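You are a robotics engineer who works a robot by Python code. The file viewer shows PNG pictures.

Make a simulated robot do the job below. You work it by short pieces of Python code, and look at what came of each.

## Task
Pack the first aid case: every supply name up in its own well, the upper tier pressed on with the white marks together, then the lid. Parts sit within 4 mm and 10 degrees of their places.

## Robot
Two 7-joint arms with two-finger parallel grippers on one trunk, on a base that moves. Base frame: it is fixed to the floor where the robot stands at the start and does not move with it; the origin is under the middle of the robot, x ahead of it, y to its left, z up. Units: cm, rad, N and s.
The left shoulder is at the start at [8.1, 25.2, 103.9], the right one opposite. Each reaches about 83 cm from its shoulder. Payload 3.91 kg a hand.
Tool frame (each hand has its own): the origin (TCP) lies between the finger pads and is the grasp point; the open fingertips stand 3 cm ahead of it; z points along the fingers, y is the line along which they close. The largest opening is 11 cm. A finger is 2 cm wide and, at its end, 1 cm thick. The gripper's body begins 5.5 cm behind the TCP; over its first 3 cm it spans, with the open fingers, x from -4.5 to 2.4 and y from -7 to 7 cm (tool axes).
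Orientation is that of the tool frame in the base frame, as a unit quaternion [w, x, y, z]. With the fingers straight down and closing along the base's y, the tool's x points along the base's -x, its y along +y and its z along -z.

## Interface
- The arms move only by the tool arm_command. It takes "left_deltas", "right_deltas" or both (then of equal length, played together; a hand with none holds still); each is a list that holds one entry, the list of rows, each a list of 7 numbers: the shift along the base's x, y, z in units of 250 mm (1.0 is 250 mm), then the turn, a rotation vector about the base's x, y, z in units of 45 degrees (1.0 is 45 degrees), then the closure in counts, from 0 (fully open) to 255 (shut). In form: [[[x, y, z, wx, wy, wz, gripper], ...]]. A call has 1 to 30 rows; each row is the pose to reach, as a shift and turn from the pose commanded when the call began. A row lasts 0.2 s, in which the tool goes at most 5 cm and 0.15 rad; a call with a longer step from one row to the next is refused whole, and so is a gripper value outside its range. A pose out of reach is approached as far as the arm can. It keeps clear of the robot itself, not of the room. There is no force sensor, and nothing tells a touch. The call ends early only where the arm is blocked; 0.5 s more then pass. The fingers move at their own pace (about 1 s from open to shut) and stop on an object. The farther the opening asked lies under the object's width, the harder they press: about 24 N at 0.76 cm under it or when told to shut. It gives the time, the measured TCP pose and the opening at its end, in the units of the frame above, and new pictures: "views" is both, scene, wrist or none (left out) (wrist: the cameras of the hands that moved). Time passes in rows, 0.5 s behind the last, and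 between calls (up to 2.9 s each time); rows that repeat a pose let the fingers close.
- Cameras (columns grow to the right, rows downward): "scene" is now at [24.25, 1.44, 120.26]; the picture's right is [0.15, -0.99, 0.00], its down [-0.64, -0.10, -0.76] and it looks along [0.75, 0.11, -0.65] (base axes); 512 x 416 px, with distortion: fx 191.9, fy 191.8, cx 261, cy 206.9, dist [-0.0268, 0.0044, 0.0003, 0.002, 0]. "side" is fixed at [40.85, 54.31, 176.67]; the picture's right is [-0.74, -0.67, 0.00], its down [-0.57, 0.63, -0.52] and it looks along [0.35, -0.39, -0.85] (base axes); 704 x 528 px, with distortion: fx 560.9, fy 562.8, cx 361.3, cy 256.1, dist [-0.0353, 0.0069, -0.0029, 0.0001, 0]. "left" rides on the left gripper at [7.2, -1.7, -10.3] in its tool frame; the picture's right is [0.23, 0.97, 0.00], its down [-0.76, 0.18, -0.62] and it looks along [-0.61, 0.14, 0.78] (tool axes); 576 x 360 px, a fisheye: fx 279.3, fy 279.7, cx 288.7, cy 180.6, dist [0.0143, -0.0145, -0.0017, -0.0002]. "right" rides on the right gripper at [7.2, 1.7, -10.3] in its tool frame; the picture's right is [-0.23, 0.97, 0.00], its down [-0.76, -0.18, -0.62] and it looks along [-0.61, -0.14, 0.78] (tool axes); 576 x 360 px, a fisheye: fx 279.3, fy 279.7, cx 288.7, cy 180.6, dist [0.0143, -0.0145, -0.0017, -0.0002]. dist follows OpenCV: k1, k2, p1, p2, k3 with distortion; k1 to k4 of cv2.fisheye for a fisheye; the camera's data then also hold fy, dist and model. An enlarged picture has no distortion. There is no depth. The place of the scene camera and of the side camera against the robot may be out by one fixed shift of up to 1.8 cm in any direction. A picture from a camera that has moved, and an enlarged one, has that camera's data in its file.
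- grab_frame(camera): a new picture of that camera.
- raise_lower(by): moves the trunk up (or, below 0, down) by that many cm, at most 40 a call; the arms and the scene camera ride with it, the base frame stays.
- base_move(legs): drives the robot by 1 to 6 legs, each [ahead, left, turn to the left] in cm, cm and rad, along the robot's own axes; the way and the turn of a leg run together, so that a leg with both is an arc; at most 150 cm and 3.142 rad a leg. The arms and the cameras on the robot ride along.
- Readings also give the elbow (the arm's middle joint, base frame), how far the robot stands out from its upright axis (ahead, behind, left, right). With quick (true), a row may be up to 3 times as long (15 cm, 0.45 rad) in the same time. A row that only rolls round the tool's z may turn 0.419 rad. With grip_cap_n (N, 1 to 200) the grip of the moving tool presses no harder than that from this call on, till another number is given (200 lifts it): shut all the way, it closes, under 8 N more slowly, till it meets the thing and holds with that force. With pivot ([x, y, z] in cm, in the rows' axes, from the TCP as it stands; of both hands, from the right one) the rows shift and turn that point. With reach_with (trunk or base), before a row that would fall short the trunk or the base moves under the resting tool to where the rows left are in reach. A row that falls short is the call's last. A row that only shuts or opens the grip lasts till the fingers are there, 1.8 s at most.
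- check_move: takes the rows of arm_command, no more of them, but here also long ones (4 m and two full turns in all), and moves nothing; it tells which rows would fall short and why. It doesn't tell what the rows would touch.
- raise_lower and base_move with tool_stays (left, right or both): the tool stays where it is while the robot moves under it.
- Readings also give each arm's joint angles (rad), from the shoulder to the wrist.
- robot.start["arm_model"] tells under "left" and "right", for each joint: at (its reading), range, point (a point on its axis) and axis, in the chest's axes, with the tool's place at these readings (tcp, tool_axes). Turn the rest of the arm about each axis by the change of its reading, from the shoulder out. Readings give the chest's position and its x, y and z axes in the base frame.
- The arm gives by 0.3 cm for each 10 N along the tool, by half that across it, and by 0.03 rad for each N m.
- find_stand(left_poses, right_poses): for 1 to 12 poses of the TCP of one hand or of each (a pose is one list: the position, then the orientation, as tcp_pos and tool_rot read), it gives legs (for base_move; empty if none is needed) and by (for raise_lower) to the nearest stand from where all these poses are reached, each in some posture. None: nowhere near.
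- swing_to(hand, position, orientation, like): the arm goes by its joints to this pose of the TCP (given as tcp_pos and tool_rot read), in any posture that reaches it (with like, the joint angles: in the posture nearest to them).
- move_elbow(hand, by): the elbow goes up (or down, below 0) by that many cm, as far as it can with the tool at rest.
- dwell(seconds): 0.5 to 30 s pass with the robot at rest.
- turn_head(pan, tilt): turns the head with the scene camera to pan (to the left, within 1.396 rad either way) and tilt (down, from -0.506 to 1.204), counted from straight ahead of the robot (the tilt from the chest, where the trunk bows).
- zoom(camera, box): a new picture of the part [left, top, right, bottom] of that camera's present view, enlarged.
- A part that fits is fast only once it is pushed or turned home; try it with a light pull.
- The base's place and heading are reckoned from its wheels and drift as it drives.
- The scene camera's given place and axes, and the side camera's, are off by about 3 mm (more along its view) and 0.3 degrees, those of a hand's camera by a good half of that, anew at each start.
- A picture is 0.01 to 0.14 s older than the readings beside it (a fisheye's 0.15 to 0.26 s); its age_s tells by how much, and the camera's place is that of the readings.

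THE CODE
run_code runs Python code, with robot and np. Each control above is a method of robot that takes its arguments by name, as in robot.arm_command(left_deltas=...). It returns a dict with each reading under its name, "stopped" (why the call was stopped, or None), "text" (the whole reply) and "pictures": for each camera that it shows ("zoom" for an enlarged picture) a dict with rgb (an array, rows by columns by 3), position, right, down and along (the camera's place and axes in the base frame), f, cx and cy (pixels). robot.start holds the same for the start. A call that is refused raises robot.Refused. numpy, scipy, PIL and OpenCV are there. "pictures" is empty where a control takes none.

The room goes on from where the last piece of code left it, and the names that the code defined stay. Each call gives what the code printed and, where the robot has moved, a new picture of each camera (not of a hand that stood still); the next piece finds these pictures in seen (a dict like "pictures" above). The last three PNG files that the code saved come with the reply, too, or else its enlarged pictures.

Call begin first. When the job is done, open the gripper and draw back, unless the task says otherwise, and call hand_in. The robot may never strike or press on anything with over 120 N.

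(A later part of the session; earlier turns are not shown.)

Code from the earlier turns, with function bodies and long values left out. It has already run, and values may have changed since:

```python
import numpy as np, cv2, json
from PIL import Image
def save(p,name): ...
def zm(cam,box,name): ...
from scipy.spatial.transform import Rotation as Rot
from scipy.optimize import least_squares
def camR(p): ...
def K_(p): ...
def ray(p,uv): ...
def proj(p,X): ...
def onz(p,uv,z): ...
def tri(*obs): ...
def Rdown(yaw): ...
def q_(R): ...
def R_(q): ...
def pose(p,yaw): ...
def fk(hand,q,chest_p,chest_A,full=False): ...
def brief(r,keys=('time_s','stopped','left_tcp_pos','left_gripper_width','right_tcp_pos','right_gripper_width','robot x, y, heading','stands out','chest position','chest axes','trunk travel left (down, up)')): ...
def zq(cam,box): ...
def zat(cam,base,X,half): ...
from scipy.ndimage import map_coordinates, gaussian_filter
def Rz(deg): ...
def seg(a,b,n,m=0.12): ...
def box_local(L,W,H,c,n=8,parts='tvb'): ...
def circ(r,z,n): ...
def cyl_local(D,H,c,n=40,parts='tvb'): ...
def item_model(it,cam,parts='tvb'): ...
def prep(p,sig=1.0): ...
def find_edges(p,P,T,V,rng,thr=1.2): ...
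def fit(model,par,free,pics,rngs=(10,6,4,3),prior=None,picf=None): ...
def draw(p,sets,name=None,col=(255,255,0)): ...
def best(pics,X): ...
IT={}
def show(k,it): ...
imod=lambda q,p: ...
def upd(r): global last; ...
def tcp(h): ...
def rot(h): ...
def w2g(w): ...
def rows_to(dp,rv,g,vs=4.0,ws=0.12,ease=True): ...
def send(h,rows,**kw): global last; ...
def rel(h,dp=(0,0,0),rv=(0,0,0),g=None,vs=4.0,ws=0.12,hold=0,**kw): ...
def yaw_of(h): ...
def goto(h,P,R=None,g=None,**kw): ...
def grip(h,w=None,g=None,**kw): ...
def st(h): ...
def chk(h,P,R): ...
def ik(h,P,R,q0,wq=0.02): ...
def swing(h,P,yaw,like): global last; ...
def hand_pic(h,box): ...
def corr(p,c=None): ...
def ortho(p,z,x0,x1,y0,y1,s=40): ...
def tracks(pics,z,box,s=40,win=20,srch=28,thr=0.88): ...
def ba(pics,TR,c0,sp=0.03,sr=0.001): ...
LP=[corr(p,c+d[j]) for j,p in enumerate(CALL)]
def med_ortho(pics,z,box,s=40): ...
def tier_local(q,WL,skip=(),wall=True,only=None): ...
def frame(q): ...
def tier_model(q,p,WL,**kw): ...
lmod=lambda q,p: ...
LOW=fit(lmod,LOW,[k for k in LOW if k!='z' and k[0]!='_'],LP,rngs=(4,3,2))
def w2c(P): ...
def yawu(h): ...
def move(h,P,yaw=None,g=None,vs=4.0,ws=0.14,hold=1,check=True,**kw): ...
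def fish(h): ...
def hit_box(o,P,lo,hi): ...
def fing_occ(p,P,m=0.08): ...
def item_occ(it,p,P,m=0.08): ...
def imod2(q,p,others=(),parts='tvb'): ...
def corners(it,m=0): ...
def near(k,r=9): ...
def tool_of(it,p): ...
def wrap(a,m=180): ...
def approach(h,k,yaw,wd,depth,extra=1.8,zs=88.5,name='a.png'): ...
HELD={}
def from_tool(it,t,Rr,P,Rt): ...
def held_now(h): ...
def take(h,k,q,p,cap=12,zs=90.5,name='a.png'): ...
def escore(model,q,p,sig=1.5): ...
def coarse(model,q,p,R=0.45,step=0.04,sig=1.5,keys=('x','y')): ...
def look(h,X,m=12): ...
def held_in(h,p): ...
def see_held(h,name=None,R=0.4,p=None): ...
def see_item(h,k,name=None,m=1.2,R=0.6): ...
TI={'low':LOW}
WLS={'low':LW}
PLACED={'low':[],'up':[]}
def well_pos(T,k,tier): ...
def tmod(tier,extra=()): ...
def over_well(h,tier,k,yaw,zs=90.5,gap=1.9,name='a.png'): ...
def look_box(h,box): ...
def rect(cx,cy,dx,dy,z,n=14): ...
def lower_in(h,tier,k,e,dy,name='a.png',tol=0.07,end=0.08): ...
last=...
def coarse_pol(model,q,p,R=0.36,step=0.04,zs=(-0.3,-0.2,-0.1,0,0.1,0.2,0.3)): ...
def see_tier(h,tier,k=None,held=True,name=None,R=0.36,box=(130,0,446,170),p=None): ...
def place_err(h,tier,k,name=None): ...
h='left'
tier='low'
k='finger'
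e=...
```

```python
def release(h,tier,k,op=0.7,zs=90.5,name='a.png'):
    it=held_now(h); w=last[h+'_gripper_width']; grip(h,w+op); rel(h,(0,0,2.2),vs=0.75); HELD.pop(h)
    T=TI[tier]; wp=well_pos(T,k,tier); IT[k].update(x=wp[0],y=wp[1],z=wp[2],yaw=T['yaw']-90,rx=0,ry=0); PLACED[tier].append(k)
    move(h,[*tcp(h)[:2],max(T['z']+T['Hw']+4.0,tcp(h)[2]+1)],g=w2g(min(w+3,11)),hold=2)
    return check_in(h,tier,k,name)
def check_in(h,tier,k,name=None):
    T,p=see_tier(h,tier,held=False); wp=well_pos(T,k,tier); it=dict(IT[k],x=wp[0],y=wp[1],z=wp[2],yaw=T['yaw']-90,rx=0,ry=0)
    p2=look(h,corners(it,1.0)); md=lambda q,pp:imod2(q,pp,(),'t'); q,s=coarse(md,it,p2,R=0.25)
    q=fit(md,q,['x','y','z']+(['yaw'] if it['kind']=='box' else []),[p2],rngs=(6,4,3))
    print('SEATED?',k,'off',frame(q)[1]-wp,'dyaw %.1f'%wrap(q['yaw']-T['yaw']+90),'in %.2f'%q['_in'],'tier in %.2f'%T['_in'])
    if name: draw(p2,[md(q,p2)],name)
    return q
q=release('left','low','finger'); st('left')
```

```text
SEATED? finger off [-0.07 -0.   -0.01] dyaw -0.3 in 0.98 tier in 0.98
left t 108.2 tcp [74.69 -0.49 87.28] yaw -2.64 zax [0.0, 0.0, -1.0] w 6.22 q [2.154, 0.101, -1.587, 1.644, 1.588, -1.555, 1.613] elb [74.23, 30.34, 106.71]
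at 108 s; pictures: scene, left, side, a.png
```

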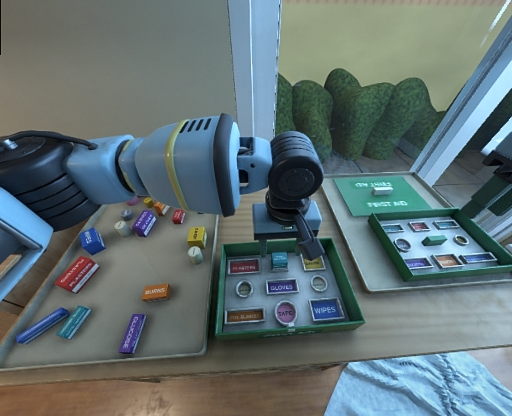

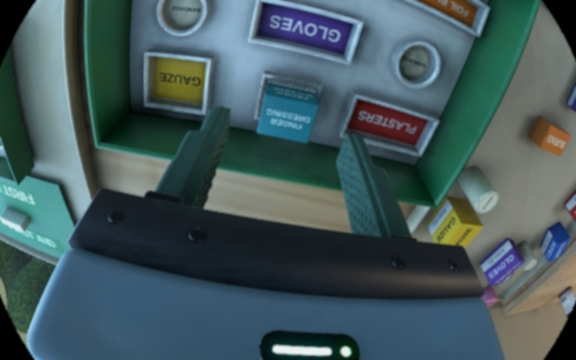

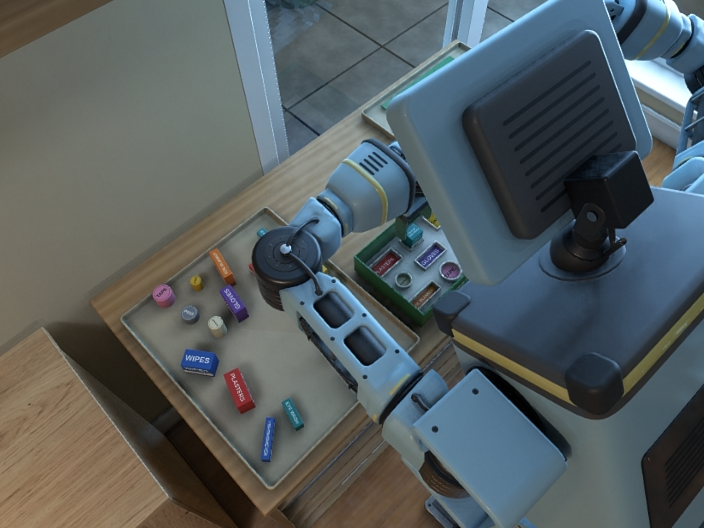

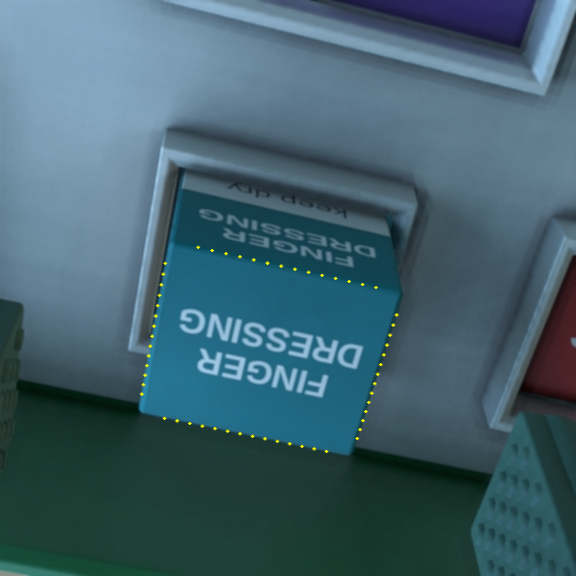

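```python
def release(h,tier,k,op=0.7,name='a.png'):
    w=last[h+'_gripper_width']; grip(h,w+op); rel(h,(0,0,2.2),vs=0.75); HELD.pop(h)
    T=TI[tier]; wp=well_pos(T,k,tier); IT[k].update(x=wp[0],y=wp[1],z=wp[2],yaw=T['yaw']-90,rx=0,ry=0); PLACED[tier].append(k)
    move(h,[*tcp(h)[:2],max(T['z']+T['Hw']+4.2,tcp(h)[2]+1)],hold=0); grip(h,min(w+3,11))
    return check_in(h,tier,k,name)
def approach(h,k,yaw,wd,depth,extra=1.8,zs=90.5,name='a.png',via=None):
    it=IT[k]
    if tcp(h)[2]<zs-0.7: move(h,[*tcp(h)[:2],zs],hold=0)
    if via is not None: move(h,[via[0],via[1],zs],via[2],hold=0)
    move(h,[it['x'],it['y'],zs],yaw,g=w2g(wd+extra),hold=0); zh=max(it['z']+it['H']+3+1.5,86.5 if h=='left' else 0)
    move(h,[it['x'],it['y'],zh],yaw,hold=2)
    q,p=see_item(h,k,name=name); print('hover',k,frame(q)[1],'moved',frame(q)[1]-frame(it)[1],'yaw %.1f in %.2f'%(q['yaw'],q['_in']))
    assert q['_in']>0.55 and np.hypot(q['x']-it['x'],q['y']-it['y'])<0.7
    IT[k]=it=q
    dy=wrap(it['yaw']-yawu(h),90) if it['kind']=='box' else 0
    zg=it['z']+it['H']-depth+3; d=np.array([it['x'],it['y'],zg])-p['tcp']
    rel(h,(d[0],d[1],d[2]+depth+0.4),(0,0,np.radians(dy)),vs=1.5,hold=1); rel(h,(0,0,-depth-0.4),vs=0.8,hold=2)
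    for i in range(3):
        q,p=see_item(h,k,name=name,m=0.8,R=0.35); t,Rr=tool_of(q,p); print('  in tool',t,'dyaw %.1f'%wrap(q['yaw']-yawu(h),90),'in %.2f'%q['_in'])
        assert q['_in']>0.55
        dz=t[2]-(it['H']-depth+3)
        if abs(t[1])<0.13 and abs(t[0])<0.2 and abs(dz)<0.14: break
        rel(h,p['Rt']@np.array([t[0],t[1],dz]),hold=2)
    return q,p
def pick(h,k,yaw,across,depth,cap=12,**kw):
    q,p=approach(h,k,yaw,IT[k][across],depth,**kw); return take(h,k,q,p,cap=cap,name='b.png')
q,p=pick('left','plasters',-200,'W',1.5,via=(76,25,-100)); st('left')
```

```text
hover plasters [76.27 44.67 78.18] moved [-0.08 -0.05 -0.12] yaw -19.9 in 0.90
  in tool [ 0.04 -0.14  5.55] dyaw -0.0 in 1.00
  in tool [-0.02 -0.02  5.52] dyaw 0.1 in 0.96
closed 2.71
held plasters t [-0.05  0.06  5.58] tilt [-1.1 -0.4] dyaw 0.6 in 0.94 n 88 s 13.8 w 2.71
left t 121.2 tcp [76.56 44.44 90.59] yaw 160.30 zax [0.001, 0.0059, -1.0] w 2.71 q [1.967, 1.386, -1.297, 2.1, 1.597, -1.686, -2.656] elb [53.78, 64.97, 106.15]
at 121 s; pictures: scene, left, side, a.png, b.png
```

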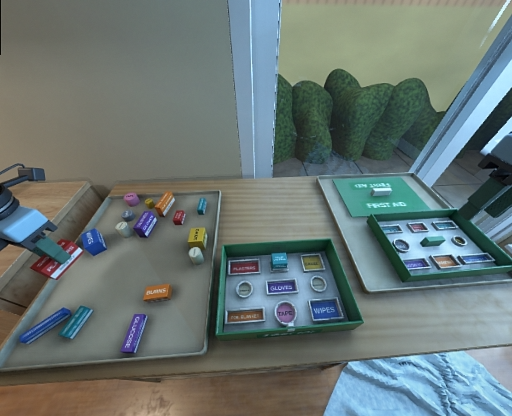

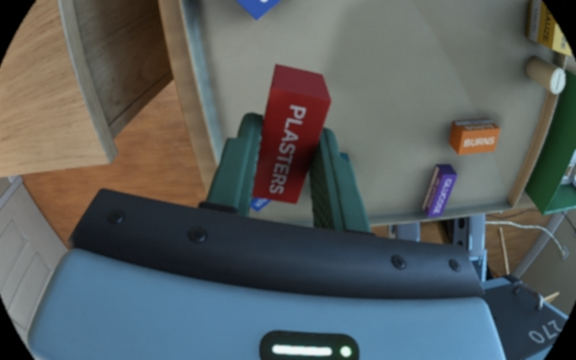

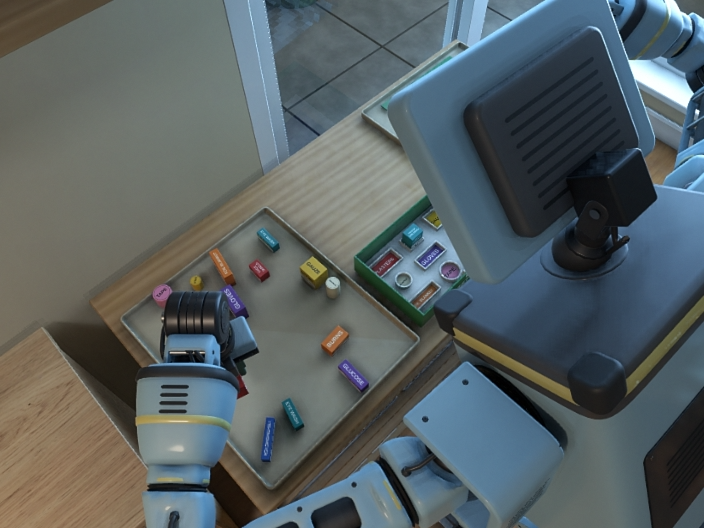

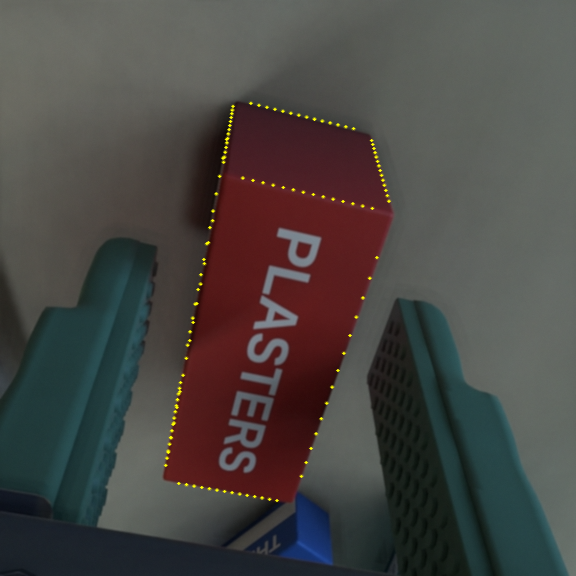

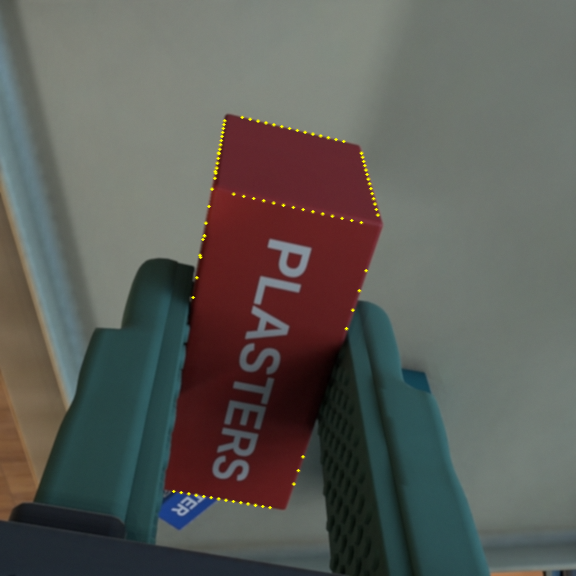

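```python
def lower_in(h,tier,k,e,dy,name='a.png',tol=0.09,end=0.08):
    rim=TI[tier]['rim']
    for i in range(5):
        gn=1.0 if i==0 else 0.7
        rel(h,(e[0]*gn,e[1]*gn,min(0,e[2]+rim+0.3) if i<4 and e[2]<-rim-0.15 else 0),(0,0,np.radians(dy)*gn),vs=0.5,hold=2); e,dy,T,p=place_err(h,tier,k,name)
        assert T['_in']>0.8 and np.hypot(e[0],e[1])<0.45
        if max(abs(e[0]),abs(e[1]))<tol and abs(dy)<0.7: break
    assert max(abs(e[0]),abs(e[1]))<0.13
    rel(h,(e[0]*.6,e[1]*.6,e[2]+0.5),vs=0.3,hold=1); e,dy,T,p=place_err(h,tier,k,name)
    assert e[2]>-0.75 and np.hypot(e[0],e[1])<0.25
    rel(h,(e[0]*.5,e[1]*.5,e[2]+end),vs=0.3,hold=1); return place_err(h,tier,k,name)
move('left',[77,25,90.5],-140,hold=0)
e,dy,T,p=over_well('left','low','plasters',-92.45); st('left')
```

```text
err [ 0.   -0.16 -5.55] dyaw -0.58 tilt -0.3 -0.9 | tier 69.33 -0.22 78.39 -2.55 in 1.00 n 201 s 13.5
  err [-0.2   0.02 -1.9 ] dyaw -0.05 tilt -0.3 -1.0 | tier 69.35 -0.38 78.20 -2.40 in 0.94 n 147 s 12.4
left t 126.8 tcp [75.02  7.51 85.77] yaw -92.92 zax [-0.0015, -0.0042, -1.0] w 2.71 q [1.963, 0.339, -1.443, 1.868, 1.442, -1.679, 0.005] elb [73.48, 38.4, 101.66]
at 127 s; pictures: scene, left, side, a.png
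```

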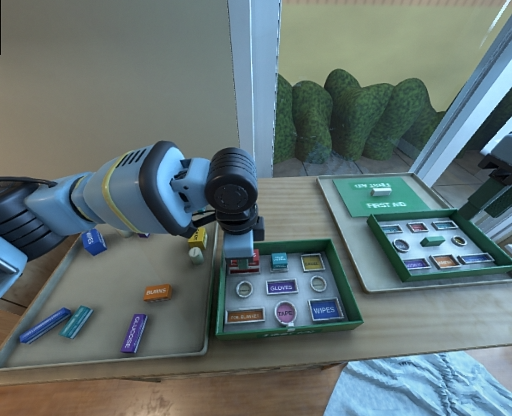

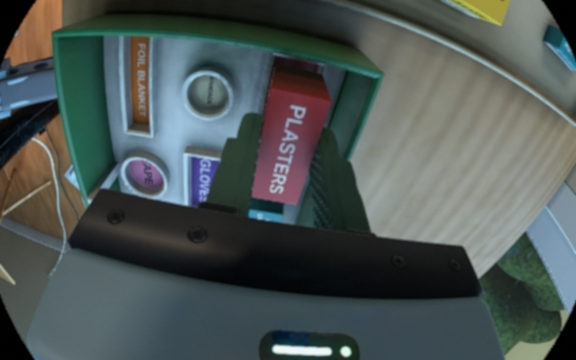

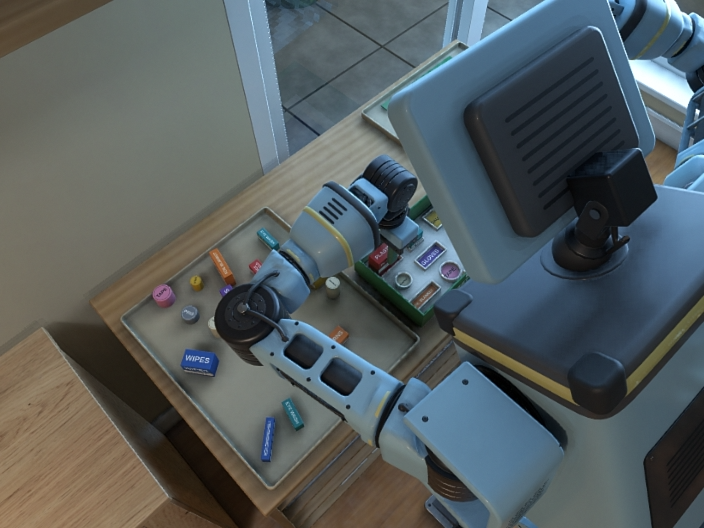

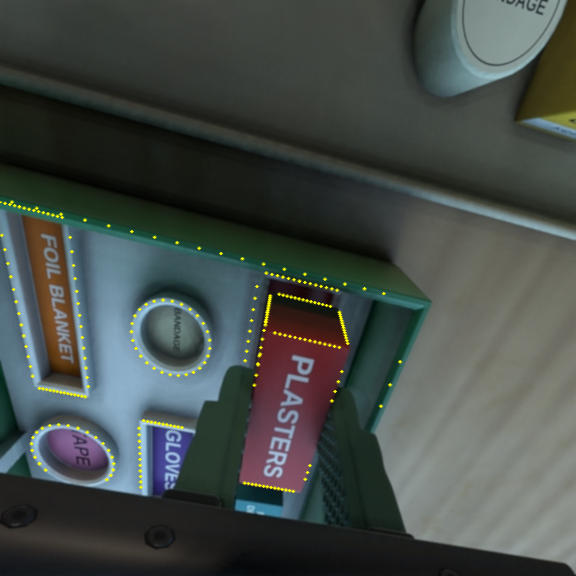

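```python
def tier_model(q,p,WL,**kw):
    P,T=tier_local(q,WL,**kw); R,o=frame(q); c=R.T@(p['position']-o)
    s=(q['Hw']-P[:,2])/(c[2]-P[:,2]); I=P+(c-P)*s[:,None]
    V=((abs(I[:,0])<q['A']/2-0.45)&(abs(I[:,1])<q['B']/2-0.45))|(P[:,2]>=q['Hw']-1e-6)
    return P@R.T+o,T@R.T,V
e,dy,T,p=place_err('left','low','plasters')
e,dy,T,p=lower_in('left','low','plasters',e,dy); st('left')
p=look('left',corners(held_now('left'),1.0)); save(p,'b.png')
```

```text
err [-0.16  0.13 -1.81] dyaw 0.11 tilt -0.3 -1.0 | tier 69.41 -0.28 78.30 -2.24 in 1.00 n 139 s 12.4
  err [ 0.03 -0.06 -1.2 ] dyaw -0.02 tilt -0.3 -0.9 | tier 69.39 -0.25 78.42 -2.52 in 0.99 n 130 s 12.8
  err [-0.01  0.01 -0.58] dyaw 0.04 tilt -0.3 -1.0 | tier 69.45 -0.11 78.21 -2.54 in 1.00 n 125 s 12.8
  err [-0.07  0.12  0.06] dyaw 0.02 tilt -0.2 -1.0 | tier 69.43 -0.19 78.23 -2.47 in 1.00 n 117 s 12.4
left t 129.5 tcp [74.94  7.68 83.9 ] yaw -92.92 zax [-0.0015, -0.0042, -1.0] w 2.71 q [1.934, 0.342, -1.464, 1.864, 1.407, -1.658, -0.002] elb [73.57, 38.53, 100.51]
at 130 s; pictures: scene, left, side, a.png, b.png
```

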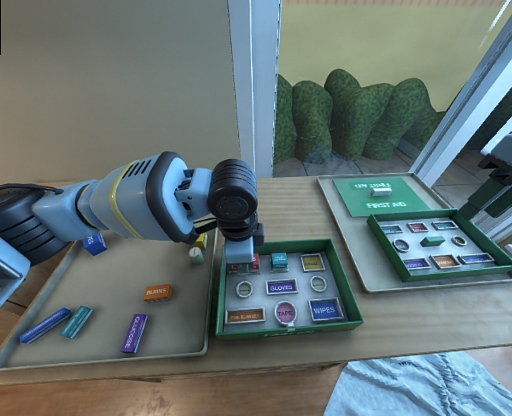

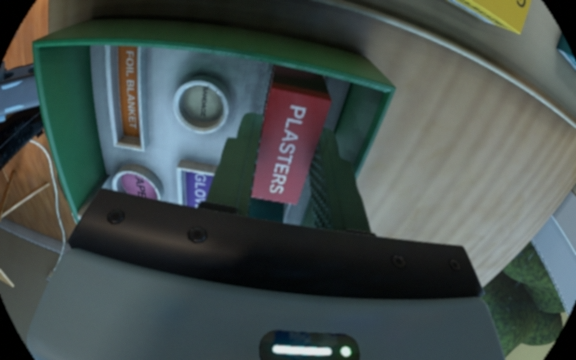

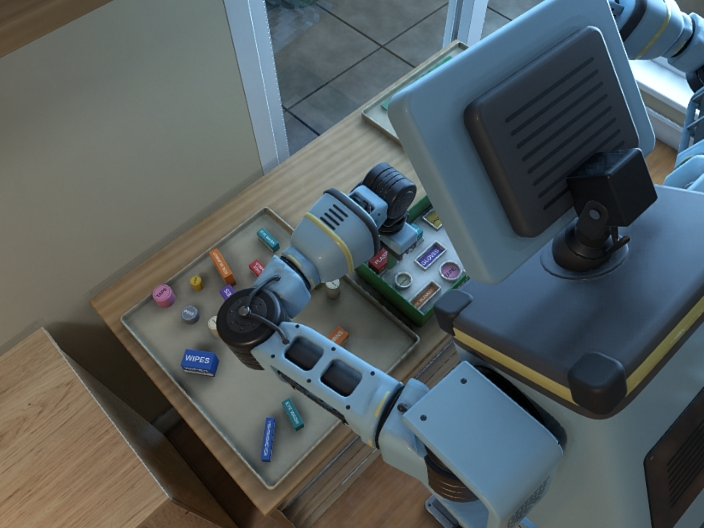

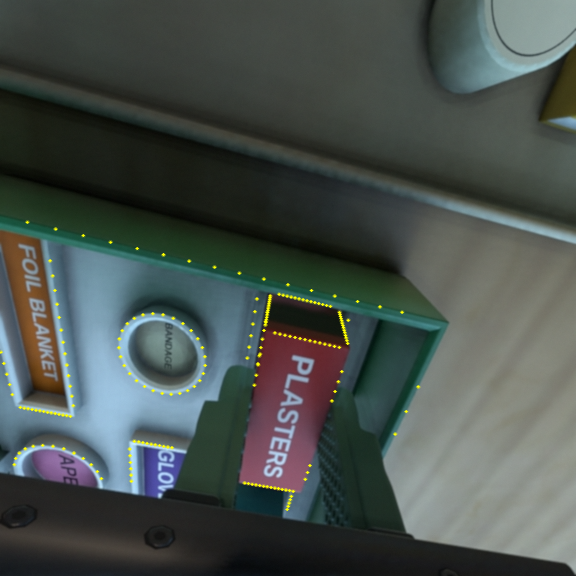

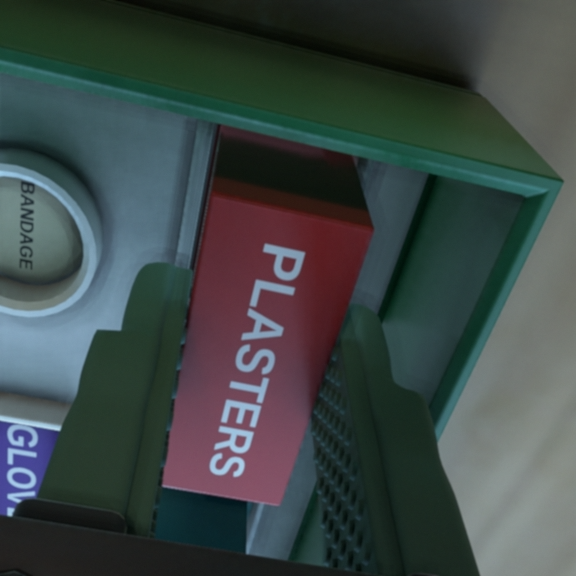

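```python
q=release('left','low','plasters',name='c.png')
q,p=pick('left','foil',-15,'W',1.5); st('left')
```

```text
SEATED? plasters off [ 0.01 -0.11 -0.16] dyaw 0.2 in 0.82 tier in 0.97
hover foil [97.55 30.37 78.3 ] moved [-0.02 -0.1   0.  ] yaw -15.1 in 0.86
  in tool [-0.13  0.02  5.72] dyaw -0.1 in 0.82
closed 1.73
held foil t [-0.15  0.05  5.82] tilt [ 0.2 -0. ] dyaw 0.1 in 0.92 n 84 s 13.9 w 1.73
left t 141.6 tcp [97.43 30.31 90.71] yaw -14.82 zax [-0.0034, 0.0045, -1.0] w 1.73 q [2.065, 0.604, -1.347, 1.175, 1.447, -1.728, 0.412] elb [71.94, 46.63, 105.49]
at 142 s; pictures: scene, left, side, c.png, a.png, b.png
```

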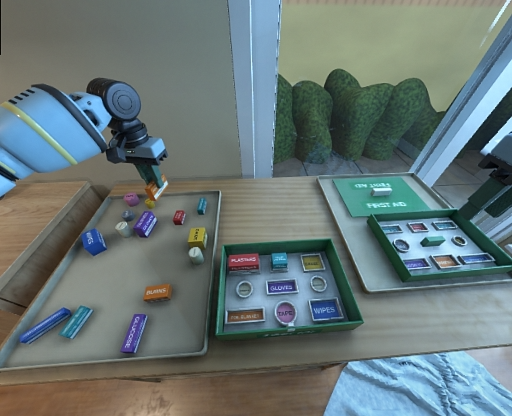

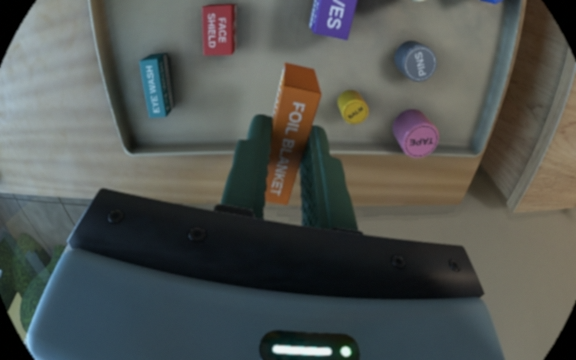

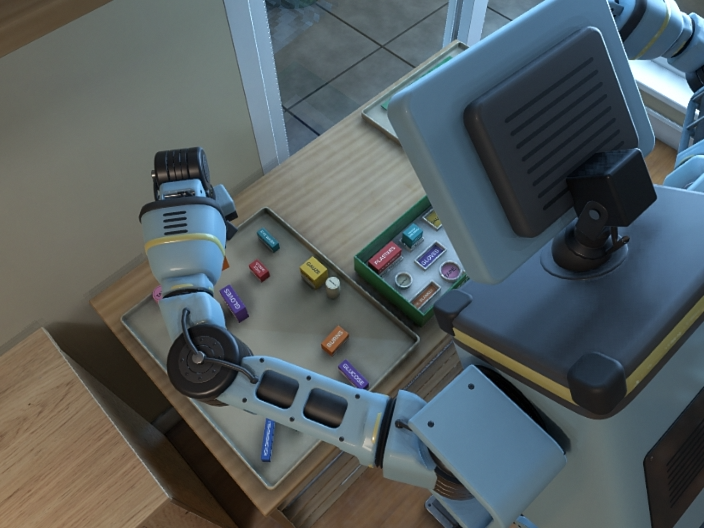

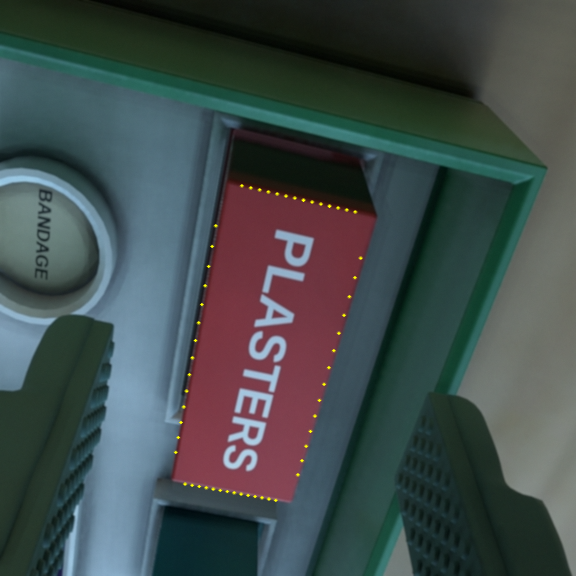

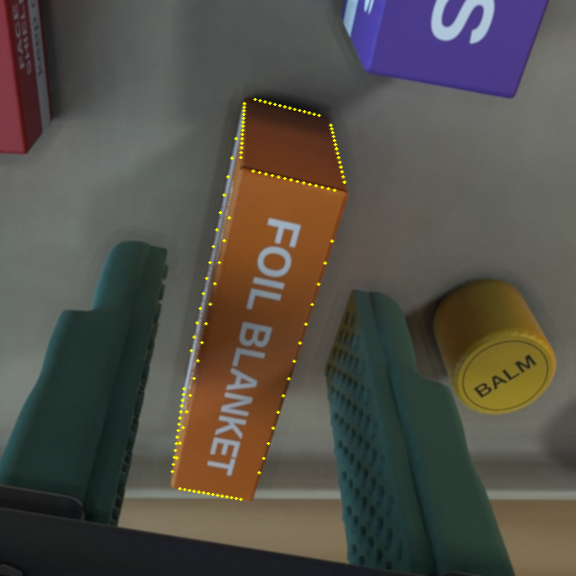

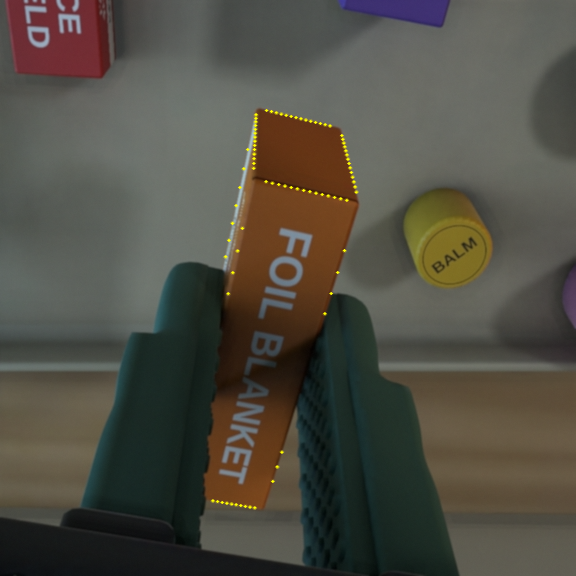

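```python
LOW['z']=78.42
def put(h,tier,k,yaw,via=None,**kw):
    if via is not None: move(h,[via[0],via[1],tcp(h)[2]],via[2],hold=0)
    e,dy,T,p=over_well(h,tier,k,yaw); assert T['_in']>0.8
    e,dy,T,p=lower_in(h,tier,k,e,dy,**kw)
    p=look(h,corners(held_now(h),1.0)); it=held_in(h,p); md=lambda q,pp:imod2(q,pp,(),'t')
    q=fit(md,it,['x','y','z'],[p],rngs=(8,5,3),prior={'z':0.05}); sl=frame(q)[1]-frame(it)[1]; print('  slip',sl,'in %.2f'%q['_in']); draw(p,[md(it,p)],'b.png')
    assert np.linalg.norm(sl)<0.25 and abs(e[2])<0.3
put('left','low','foil',-92.45,via=(78,15,-70))
```

```text
err [-0.09  0.01 -5.29] dyaw -0.21 tilt 0.2 -0.2 | tier 69.42 -0.18 78.33 -2.13 in 0.92 n 108 s 8.7
  err [ 0.2  -0.44 -2.44] dyaw 0.08 tilt 0.0 -0.1 | tier 69.46 -0.48 77.97 -2.44 in 0.84 n 90 s 7.6
  err [-0.01  0.2  -1.4 ] dyaw 0.09 tilt 0.1 -0.3 | tier 69.51 -0.46 77.96 -2.45 in 0.88 n 85 s 7.6
  err [-0.01  0.18 -1.39] dyaw 0.07 tilt 0.1 -0.5 | tier 69.51 -0.46 77.94 -2.43 in 0.81 n 86 s 7.3
  err [-0.1   0.36 -0.95] dyaw -0.27 tilt -0.1 -0.3 | tier 69.54 -0.10 78.31 -2.23 in 0.87 n 79 s 7.3
  err [-0.07  0.03 -0.8 ] dyaw 0.01 tilt -0.1 -0.3 | tier 69.48 -0.29 78.18 -2.35 in 0.90 n 77 s 7.1
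  err [-0.11 -0.04 -0.44] dyaw -0.08 tilt -0.2 -0.2 | tier 69.40 -0.08 78.27 -2.31 in 0.84 n 75 s 7.3
  err [-0.07 -0.13 -0.39] dyaw -0.16 tilt -0.0 0.1 | tier 69.44 -0.15 78.31 -2.40 in 0.90 n 69 s 7.4
Traceback (most recent call last):
  File "code42", line 10, in <module>
    put('left','low','foil',-92.45,via=(78,15,-70))
    ~~~^^^^^^^^^^^^^^^^^^^^^^^^^^^^^^^^^^^^^^^^^^^^
  File "code42", line 8, in put
    q=fit(md,it,['x','y','z'],[p],rngs=(8,5,3),prior={'z':0.05}); sl=frame(q)[1]-frame(it)[1]; print('  slip',sl,'in %.2f'%q['_in']); draw(p,[md(it,p)],'b.png')
  File "code11", line 70, in fit
    r=res(sol.x,False); par['_n']=len(r); par['_in']=float((abs(r)<1.5).mean()); par['_med']=float(np.median(abs(r)))
  File "code11", line 67, in res
    return np.concatenate(out)
           ~~~~~~~~~~~~~~^^^^^
ValueError: need at least one array to concatenate
at 152 s; pictures: scene, left, side, a.png
```

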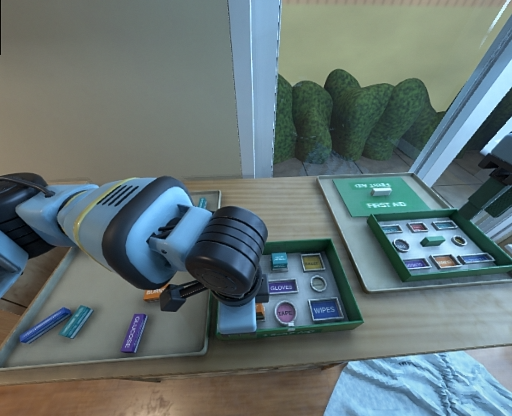

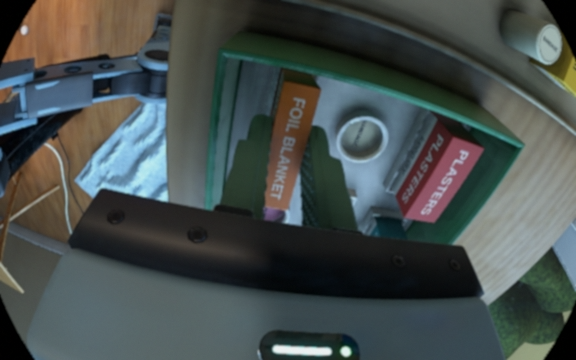

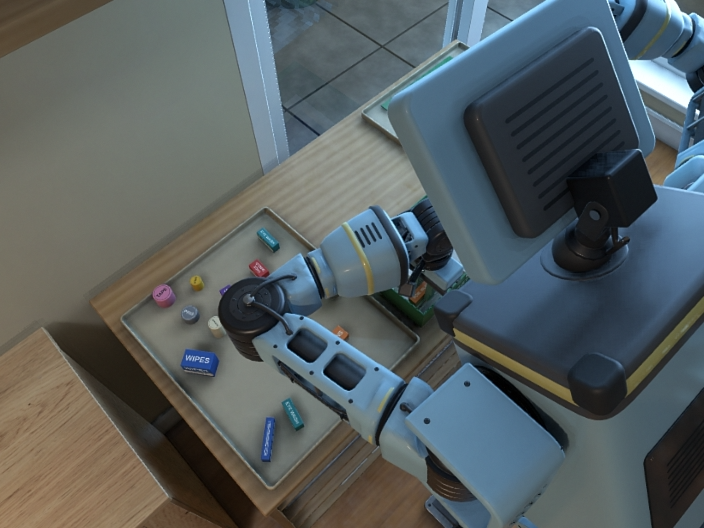

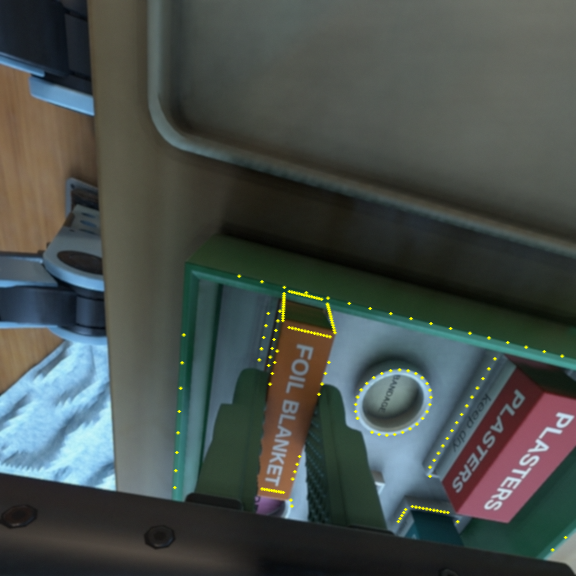

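```python
st('left'); print(HELD['left'][1])
p=look('left',corners(held_now('left'),1.0)); it=held_in('left',p); draw(p,[imod2(it,p)],'a.png'); pfo=p
Cn=robot.grab_frame(camera='scene')['pictures']['scene']
save(zq('scene',[210,285,295,354]),'b.png')
save(zq('side',[375,260,475,335]),'c.png')
```

```text
left t 151.5 tcp [64.61  8.38 84.58] yaw -92.27 zax [0.0001, 0.0028, -1.0] w 1.79 q [1.993, 0.318, -1.553, 2.178, 1.45, -1.628, 0.361] elb [73.9, 37.19, 102.18]
[-0.15  0.05  5.82]
at 152 s; pictures: a.png, b.png, c.png
```

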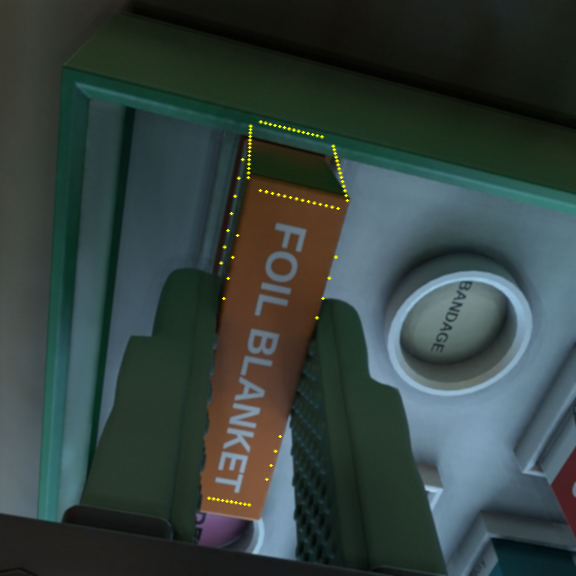

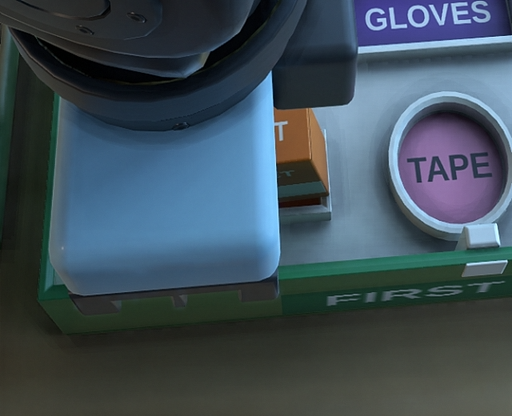

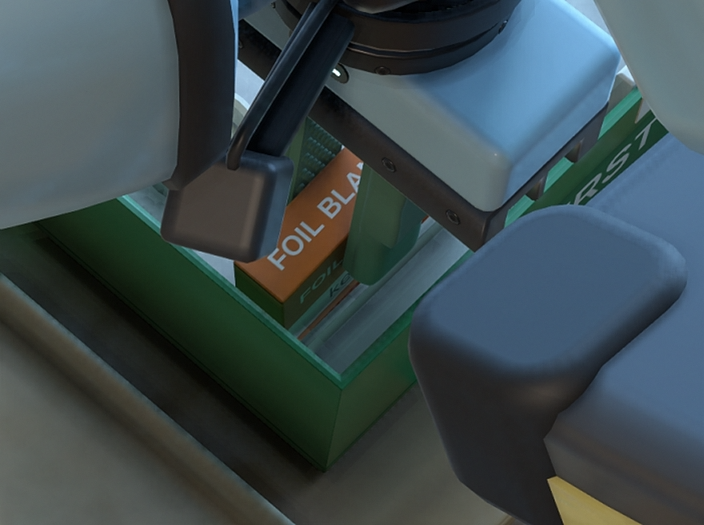

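```python
rel('left',(0,0,1.6),vs=0.5,hold=2)
LOW.update(Ai=17.2,Bi=25.1,Hb=-0.4,Ac=17.25,Bc=25.1,Hc=4.6)
def tier_model(q,p,WL,**kw):
    P,T=tier_local(q,WL,wall=False,**kw); R,o=frame(q); c=R.T@(p['position']-o)
    p1,t1=rect(0,0,q['Ai'],q['Bi'],0,40); P=np.vstack([P,p1]); T=np.vstack([T,t1])
    s=(q['Hw']-P[:,2])/(c[2]-P[:,2]); I=P+(c-P)*s[:,None]
    V=((abs(I[:,0])<q['A']/2-0.45)&(abs(I[:,1])<q['B']/2-0.45))
    p1,t1=rect(0,0,q['A'],q['B'],q['Hw'],40); P=np.vstack([P,p1]); T=np.vstack([T,t1]); V=np.r_[V,np.ones(160,bool)]
    p1,t1=rect(0,0,q['Ac'],q['Bc'],q['Hc'],40); P=np.vstack([P,p1]); T=np.vstack([T,t1]); V=np.r_[V,np.repeat([c[1]>q['B']/2,c[0]<-q['A']/2,c[1]<-q['B']/2,c[0]>q['A']/2],40)]
    return P@R.T+o,T@R.T,V
Lc=fit(lmod,dict(LOW,z=78.52),['Ai','Bi','A','B','Hw'],LP,rngs=(6,4,3,2)); print({k:round(Lc[k],3) for k in('Ai','Bi','A','B','Hw','_in','_med')})
for k in('Ai','Bi','A','B','Hw'): LOW[k]=Lc[k]
T,p=see_tier('left','low',name='a.png',box=(150,10,520,230)); print({k:round(T[k],2) for k in('x','y','z','yaw','_in','_n','_s')})
p=look('left',corners(held_now('left'),1.0)); it=held_in('left',p)
best_=None
for dz in (0,0.3,0.6):
    q,s=coarse(imod2,dict(it,z=it['z']+dz),p,R=0.4); q=fit(imod2,q,['x','y','z','yaw','rx','ry'],[p],rngs=(10,6,4,3),prior={'z':0.2,'rx':0.3,'ry':3}); print(dz,s,tool_of(q,p)[0],q['rx'],q['ry'],q['_in'],q['_n'])
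    if best_ is None or q['_in']*q['_n']>best_['_in']*best_['_n']: best_=q
draw(p,[imod2(best_,p)],'b.png');
```

```text
{'Ai': 16.805, 'Bi': 24.587, 'A': 17.912, 'B': 25.769, 'Hw': 4.83, '_in': 0.968, '_med': 0.181}
{'x': 69.47, 'y': -0.2, 'z': 78.39, 'yaw': -2.52, '_in': 0.86, '_n': 191, '_s': 7.26}
0 11.492329597473145 [-0.49  0.14  5.63] 0.8831540221205576 0.5424468841130203 0.9076923076923077 65
0.3 11.648688316345215 [-0.49  0.14  5.63] 0.8817124424280608 0.5449625915244259 0.8923076923076924 65
0.6 11.088630676269531 [ 0.27 -0.03  4.82] 1.0195539198244308 -1.3813891881369282 0.8850574712643678 87
at 153 s; pictures: scene, left, side, a.png, b.png
```

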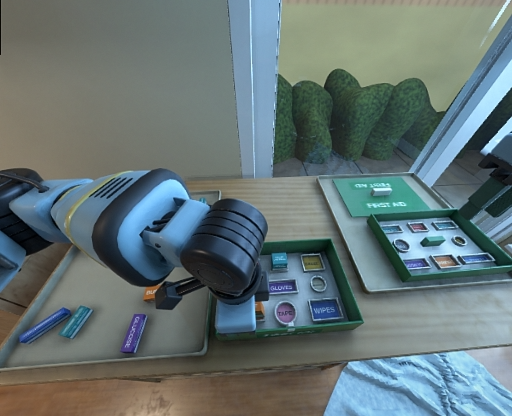

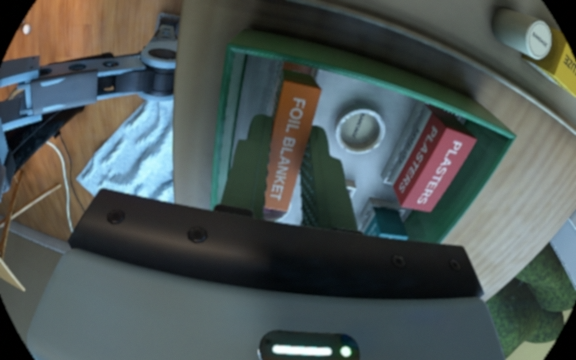

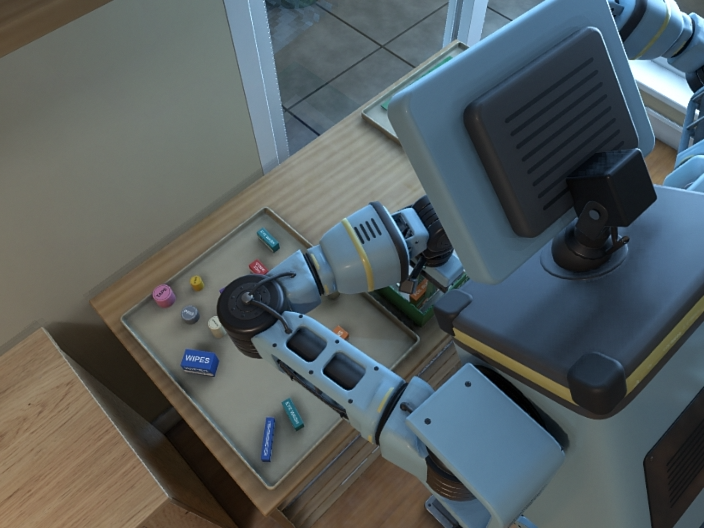

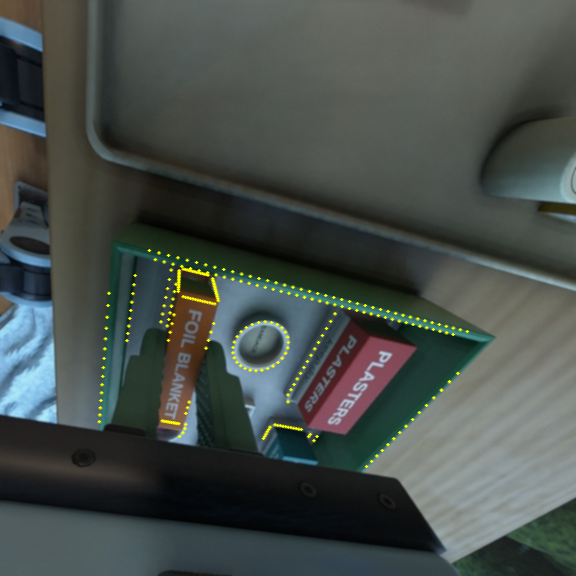

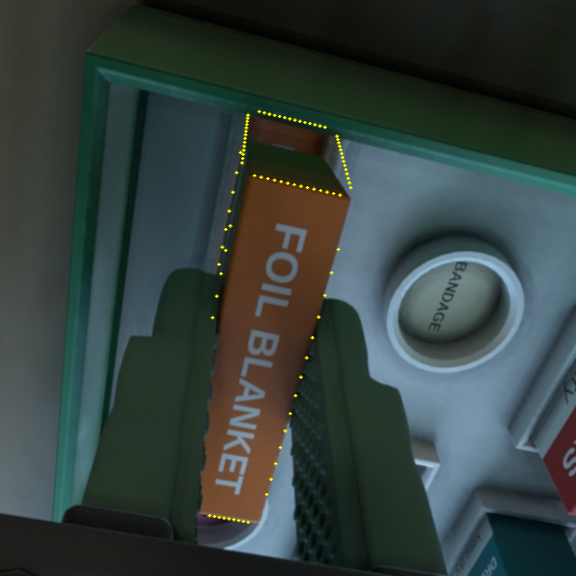

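```python
def loc(q,pts): R,o=frame(q); return np.array(pts)@R.T+o
it=held_in('left',p); L_,W_,H_=it['L']/2,it['W']/2,it['H']; print(it['yaw'])
pts=[(-L_,-W_,H_),(-L_,W_,H_),(-L_,-W_,0),(-L_,W_,0),(L_,-W_,H_),(L_,W_,H_)]
print(proj(p,loc(it,pts)))
uv=np.array([(249,176),(350,197),(247,141),(324,155),(201,514),(264,521)])
ks=['x','y','z','yaw','rx','ry']
s=least_squares(lambda x:(proj(p,loc(dict(it,**dict(zip(ks,x))),pts))-uv).ravel(),[it[k] for k in ks]); q=dict(it,**dict(zip(ks,s.x))); print(s.x,s.fun)
q=fit(imod2,q,ks,[p],rngs=(5,4,3),prior={'rx':0.3}); print(tool_of(q,p)[0],q['rx'],q['ry'],q['_in'],q['_n'])
draw(p,[imod2(q,p)],'b.png');
```

```text
-92.19562603252778
[[247.42 187.19]
 [349.68 210.68]
 [250.48 119.05]
 [331.07 138.65]
 [181.14 493.11]
 [257.92 505.95]]
[ 64.79   7.74  80.01 -89.9   -0.41  -8.04] [-0.05  1.53  0.31 -0.4  -1.07 -0.26  0.55  1.01 -8.27 -2.83  8.59  0.64]
[-0.58  0.05  5.51] 0.0493455031623663 -8.454708304854107 0.9012345679012346 81
at 153 s; pictures: b.png
```

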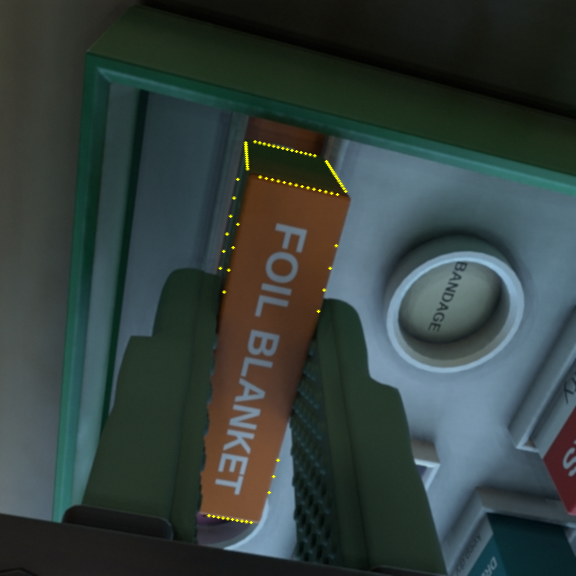

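```python
t,Rr=tool_of(q,p); HELD['left']=('foil',t,Rr)
def tier_model(q,p,WL,**kw):
    P,T=tier_local(q,WL,wall=False,**kw); R,o=frame(q); c=R.T@(p['position']-o)
    p1,t1=rect(0,0,q['Ai'],q['Bi'],0,50); P=np.vstack([P,p1]); T=np.vstack([T,t1])
    s=(q['Hw']-P[:,2])/(c[2]-P[:,2]); I=P+(c-P)*s[:,None]
    V=((abs(I[:,0])<q['A']/2-0.5)&(abs(I[:,1])<q['B']/2-0.5))
    p1,t1=rect(0,0,q['A'],q['B'],q['Hw'],50); P=np.vstack([P,p1]); T=np.vstack([T,t1]); V=np.r_[V,np.ones(200,bool)]
    return P@R.T+o,T@R.T,V
def rect(cx,cy,dx,dy,z,n=14):
    cs=[(cx+dx/2,cy+dy/2,z),(cx-dx/2,cy+dy/2,z),(cx-dx/2,cy-dy/2,z),(cx+dx/2,cy-dy/2,z)]
    a=[seg(cs[i],cs[(i+1)%4],n,0.08 if n<20 else 0.015) for i in range(4)]; return np.vstack([b[0] for b in a]),np.vstack([b[1] for b in a])
LOW.update(x=69.41,y=-0.19,z=78.36)
def tier_pics(h,tier):
    T=TI[tier]; F=fish(h); P,_,V=tier_model(T,F,WLS[tier]); uv=proj(F,P[V]); uv=uv[(uv[:,1]>0)&(uv[:,1]<215)&(uv[:,0]>70)&(uv[:,0]<510)]
    lo=np.maximum(uv.min(0)-8,0); hi=uv.max(0)+8; w=hi[0]-lo[0]
    if w<230: return [look_box(h,[lo[0],lo[1],hi[0],hi[1]])]
    m=(lo[0]+hi[0])/2; return [look_box(h,[lo[0],lo[1],m+15,hi[1]]),look_box(h,[m-15,lo[1],hi[0],hi[1]])]
def coarse_pol(model,q,ps,R=0.32,step=0.04,zs=(-0.24,-0.16,-0.08,0,0.08,0.16,0.24)):
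    a=np.arange(-R,R+1e-6,step); D=np.array(np.meshgrid(a,a,zs,indexing='ij')).reshape(3,-1).T; S=0;N=0
    for p in ps:
        g=prep(p,1.0).mean(2); P,T,V=model(q,p); V=V&(P[:,2]<q['z']+q['rim']+0.3); P=P[V];T=T[V]
        if len(P)==0: continue
        uv=proj(p,P); H,W=g.shape; ok=(uv[:,0]>12)&(uv[:,0]<W-12)&(uv[:,1]>12)&(uv[:,1]<H-12); P=P[ok];T=T[ok];uv=uv[ok]
        if len(P)==0: continue
        t=proj(p,P+0.01*T)-uv; t/=np.linalg.norm(t,axis=1)[:,None]; n=np.c_[-t[:,1],t[:,0]]
        J=[(proj(p,P+0.1*e)-uv)/0.1 for e in np.eye(3)]
        U=uv[None]+np.einsum('mk,kni->mni',D,np.array(J)); f=lambda U:map_coordinates(g,[U[...,1],U[...,0]],order=1,mode='nearest')
        S=S+np.clip(f(U-1.3*n)-f(U+1.3*n),-10,14).sum(1); N+=len(P)
    i=S.argmax(); return dict(q,x=q['x']+D[i,0],y=q['y']+D[i,1],z=q['z']+D[i,2]),float(S[i]/N)
def see_tier(h,tier,k=None,held=True,name=None,R=0.32):
    T=TI[tier]; ps=tier_pics(h,tier); p=ps[0]; ex=[held_in(h,p)] if held else []
    md=tmod(tier,ex); q,s=coarse_pol(md,T,ps,R=R)
    q=fit(md,q,['x','y','z','yaw','rx','ry'],ps,rngs=(3,2,2),prior={'rx':0.03,'ry':0.03,'z':0.05,'yaw':0.1}); q['_s']=s
    if name: Image.fromarray(np.hstack([draw(a,[md(q,a)]+[imod2(e,a) for e in ex]) for a in ps])).save(name)
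    return q,p
def level(h,**kw):
    it=held_now(h); R,o=frame(it); rv=Rot.from_matrix(Rz(it['yaw'])@R.T).as_rotvec(); d=tcp(h)-o
    rel(h,Rot.from_rotvec(rv).apply(d)-d,rv,ws=0.05,hold=2)
rel('left',(0,0,0.5),hold=0); level('left'); st('left')
q,p=see_held('left','b.png',R=0.15)
e,dy,T,p=place_err('left','low','foil','a.png')
```

```text
left t 154.5 tcp [64.56  7.39 86.26] yaw -92.32 zax [-0.001, 0.1566, -0.9877] w 1.77 q [2.051, 0.199, -1.555, 2.079, 1.567, -1.751, 0.389] elb [74.5, 33.68, 104.19]
held foil t [-0.57  0.02  5.51] tilt [8.4 0.1] dyaw 0.3 in 0.96 n 83 s 14.0 w 1.77
  err [ 0.13  0.58 -2.13] dyaw -0.55 tilt -0.5 0.4 | tier 69.41 -0.13 78.50 -2.61 in 0.92 n 239 s 9.9
at 155 s; pictures: scene, left, side, b.png, a.png
```

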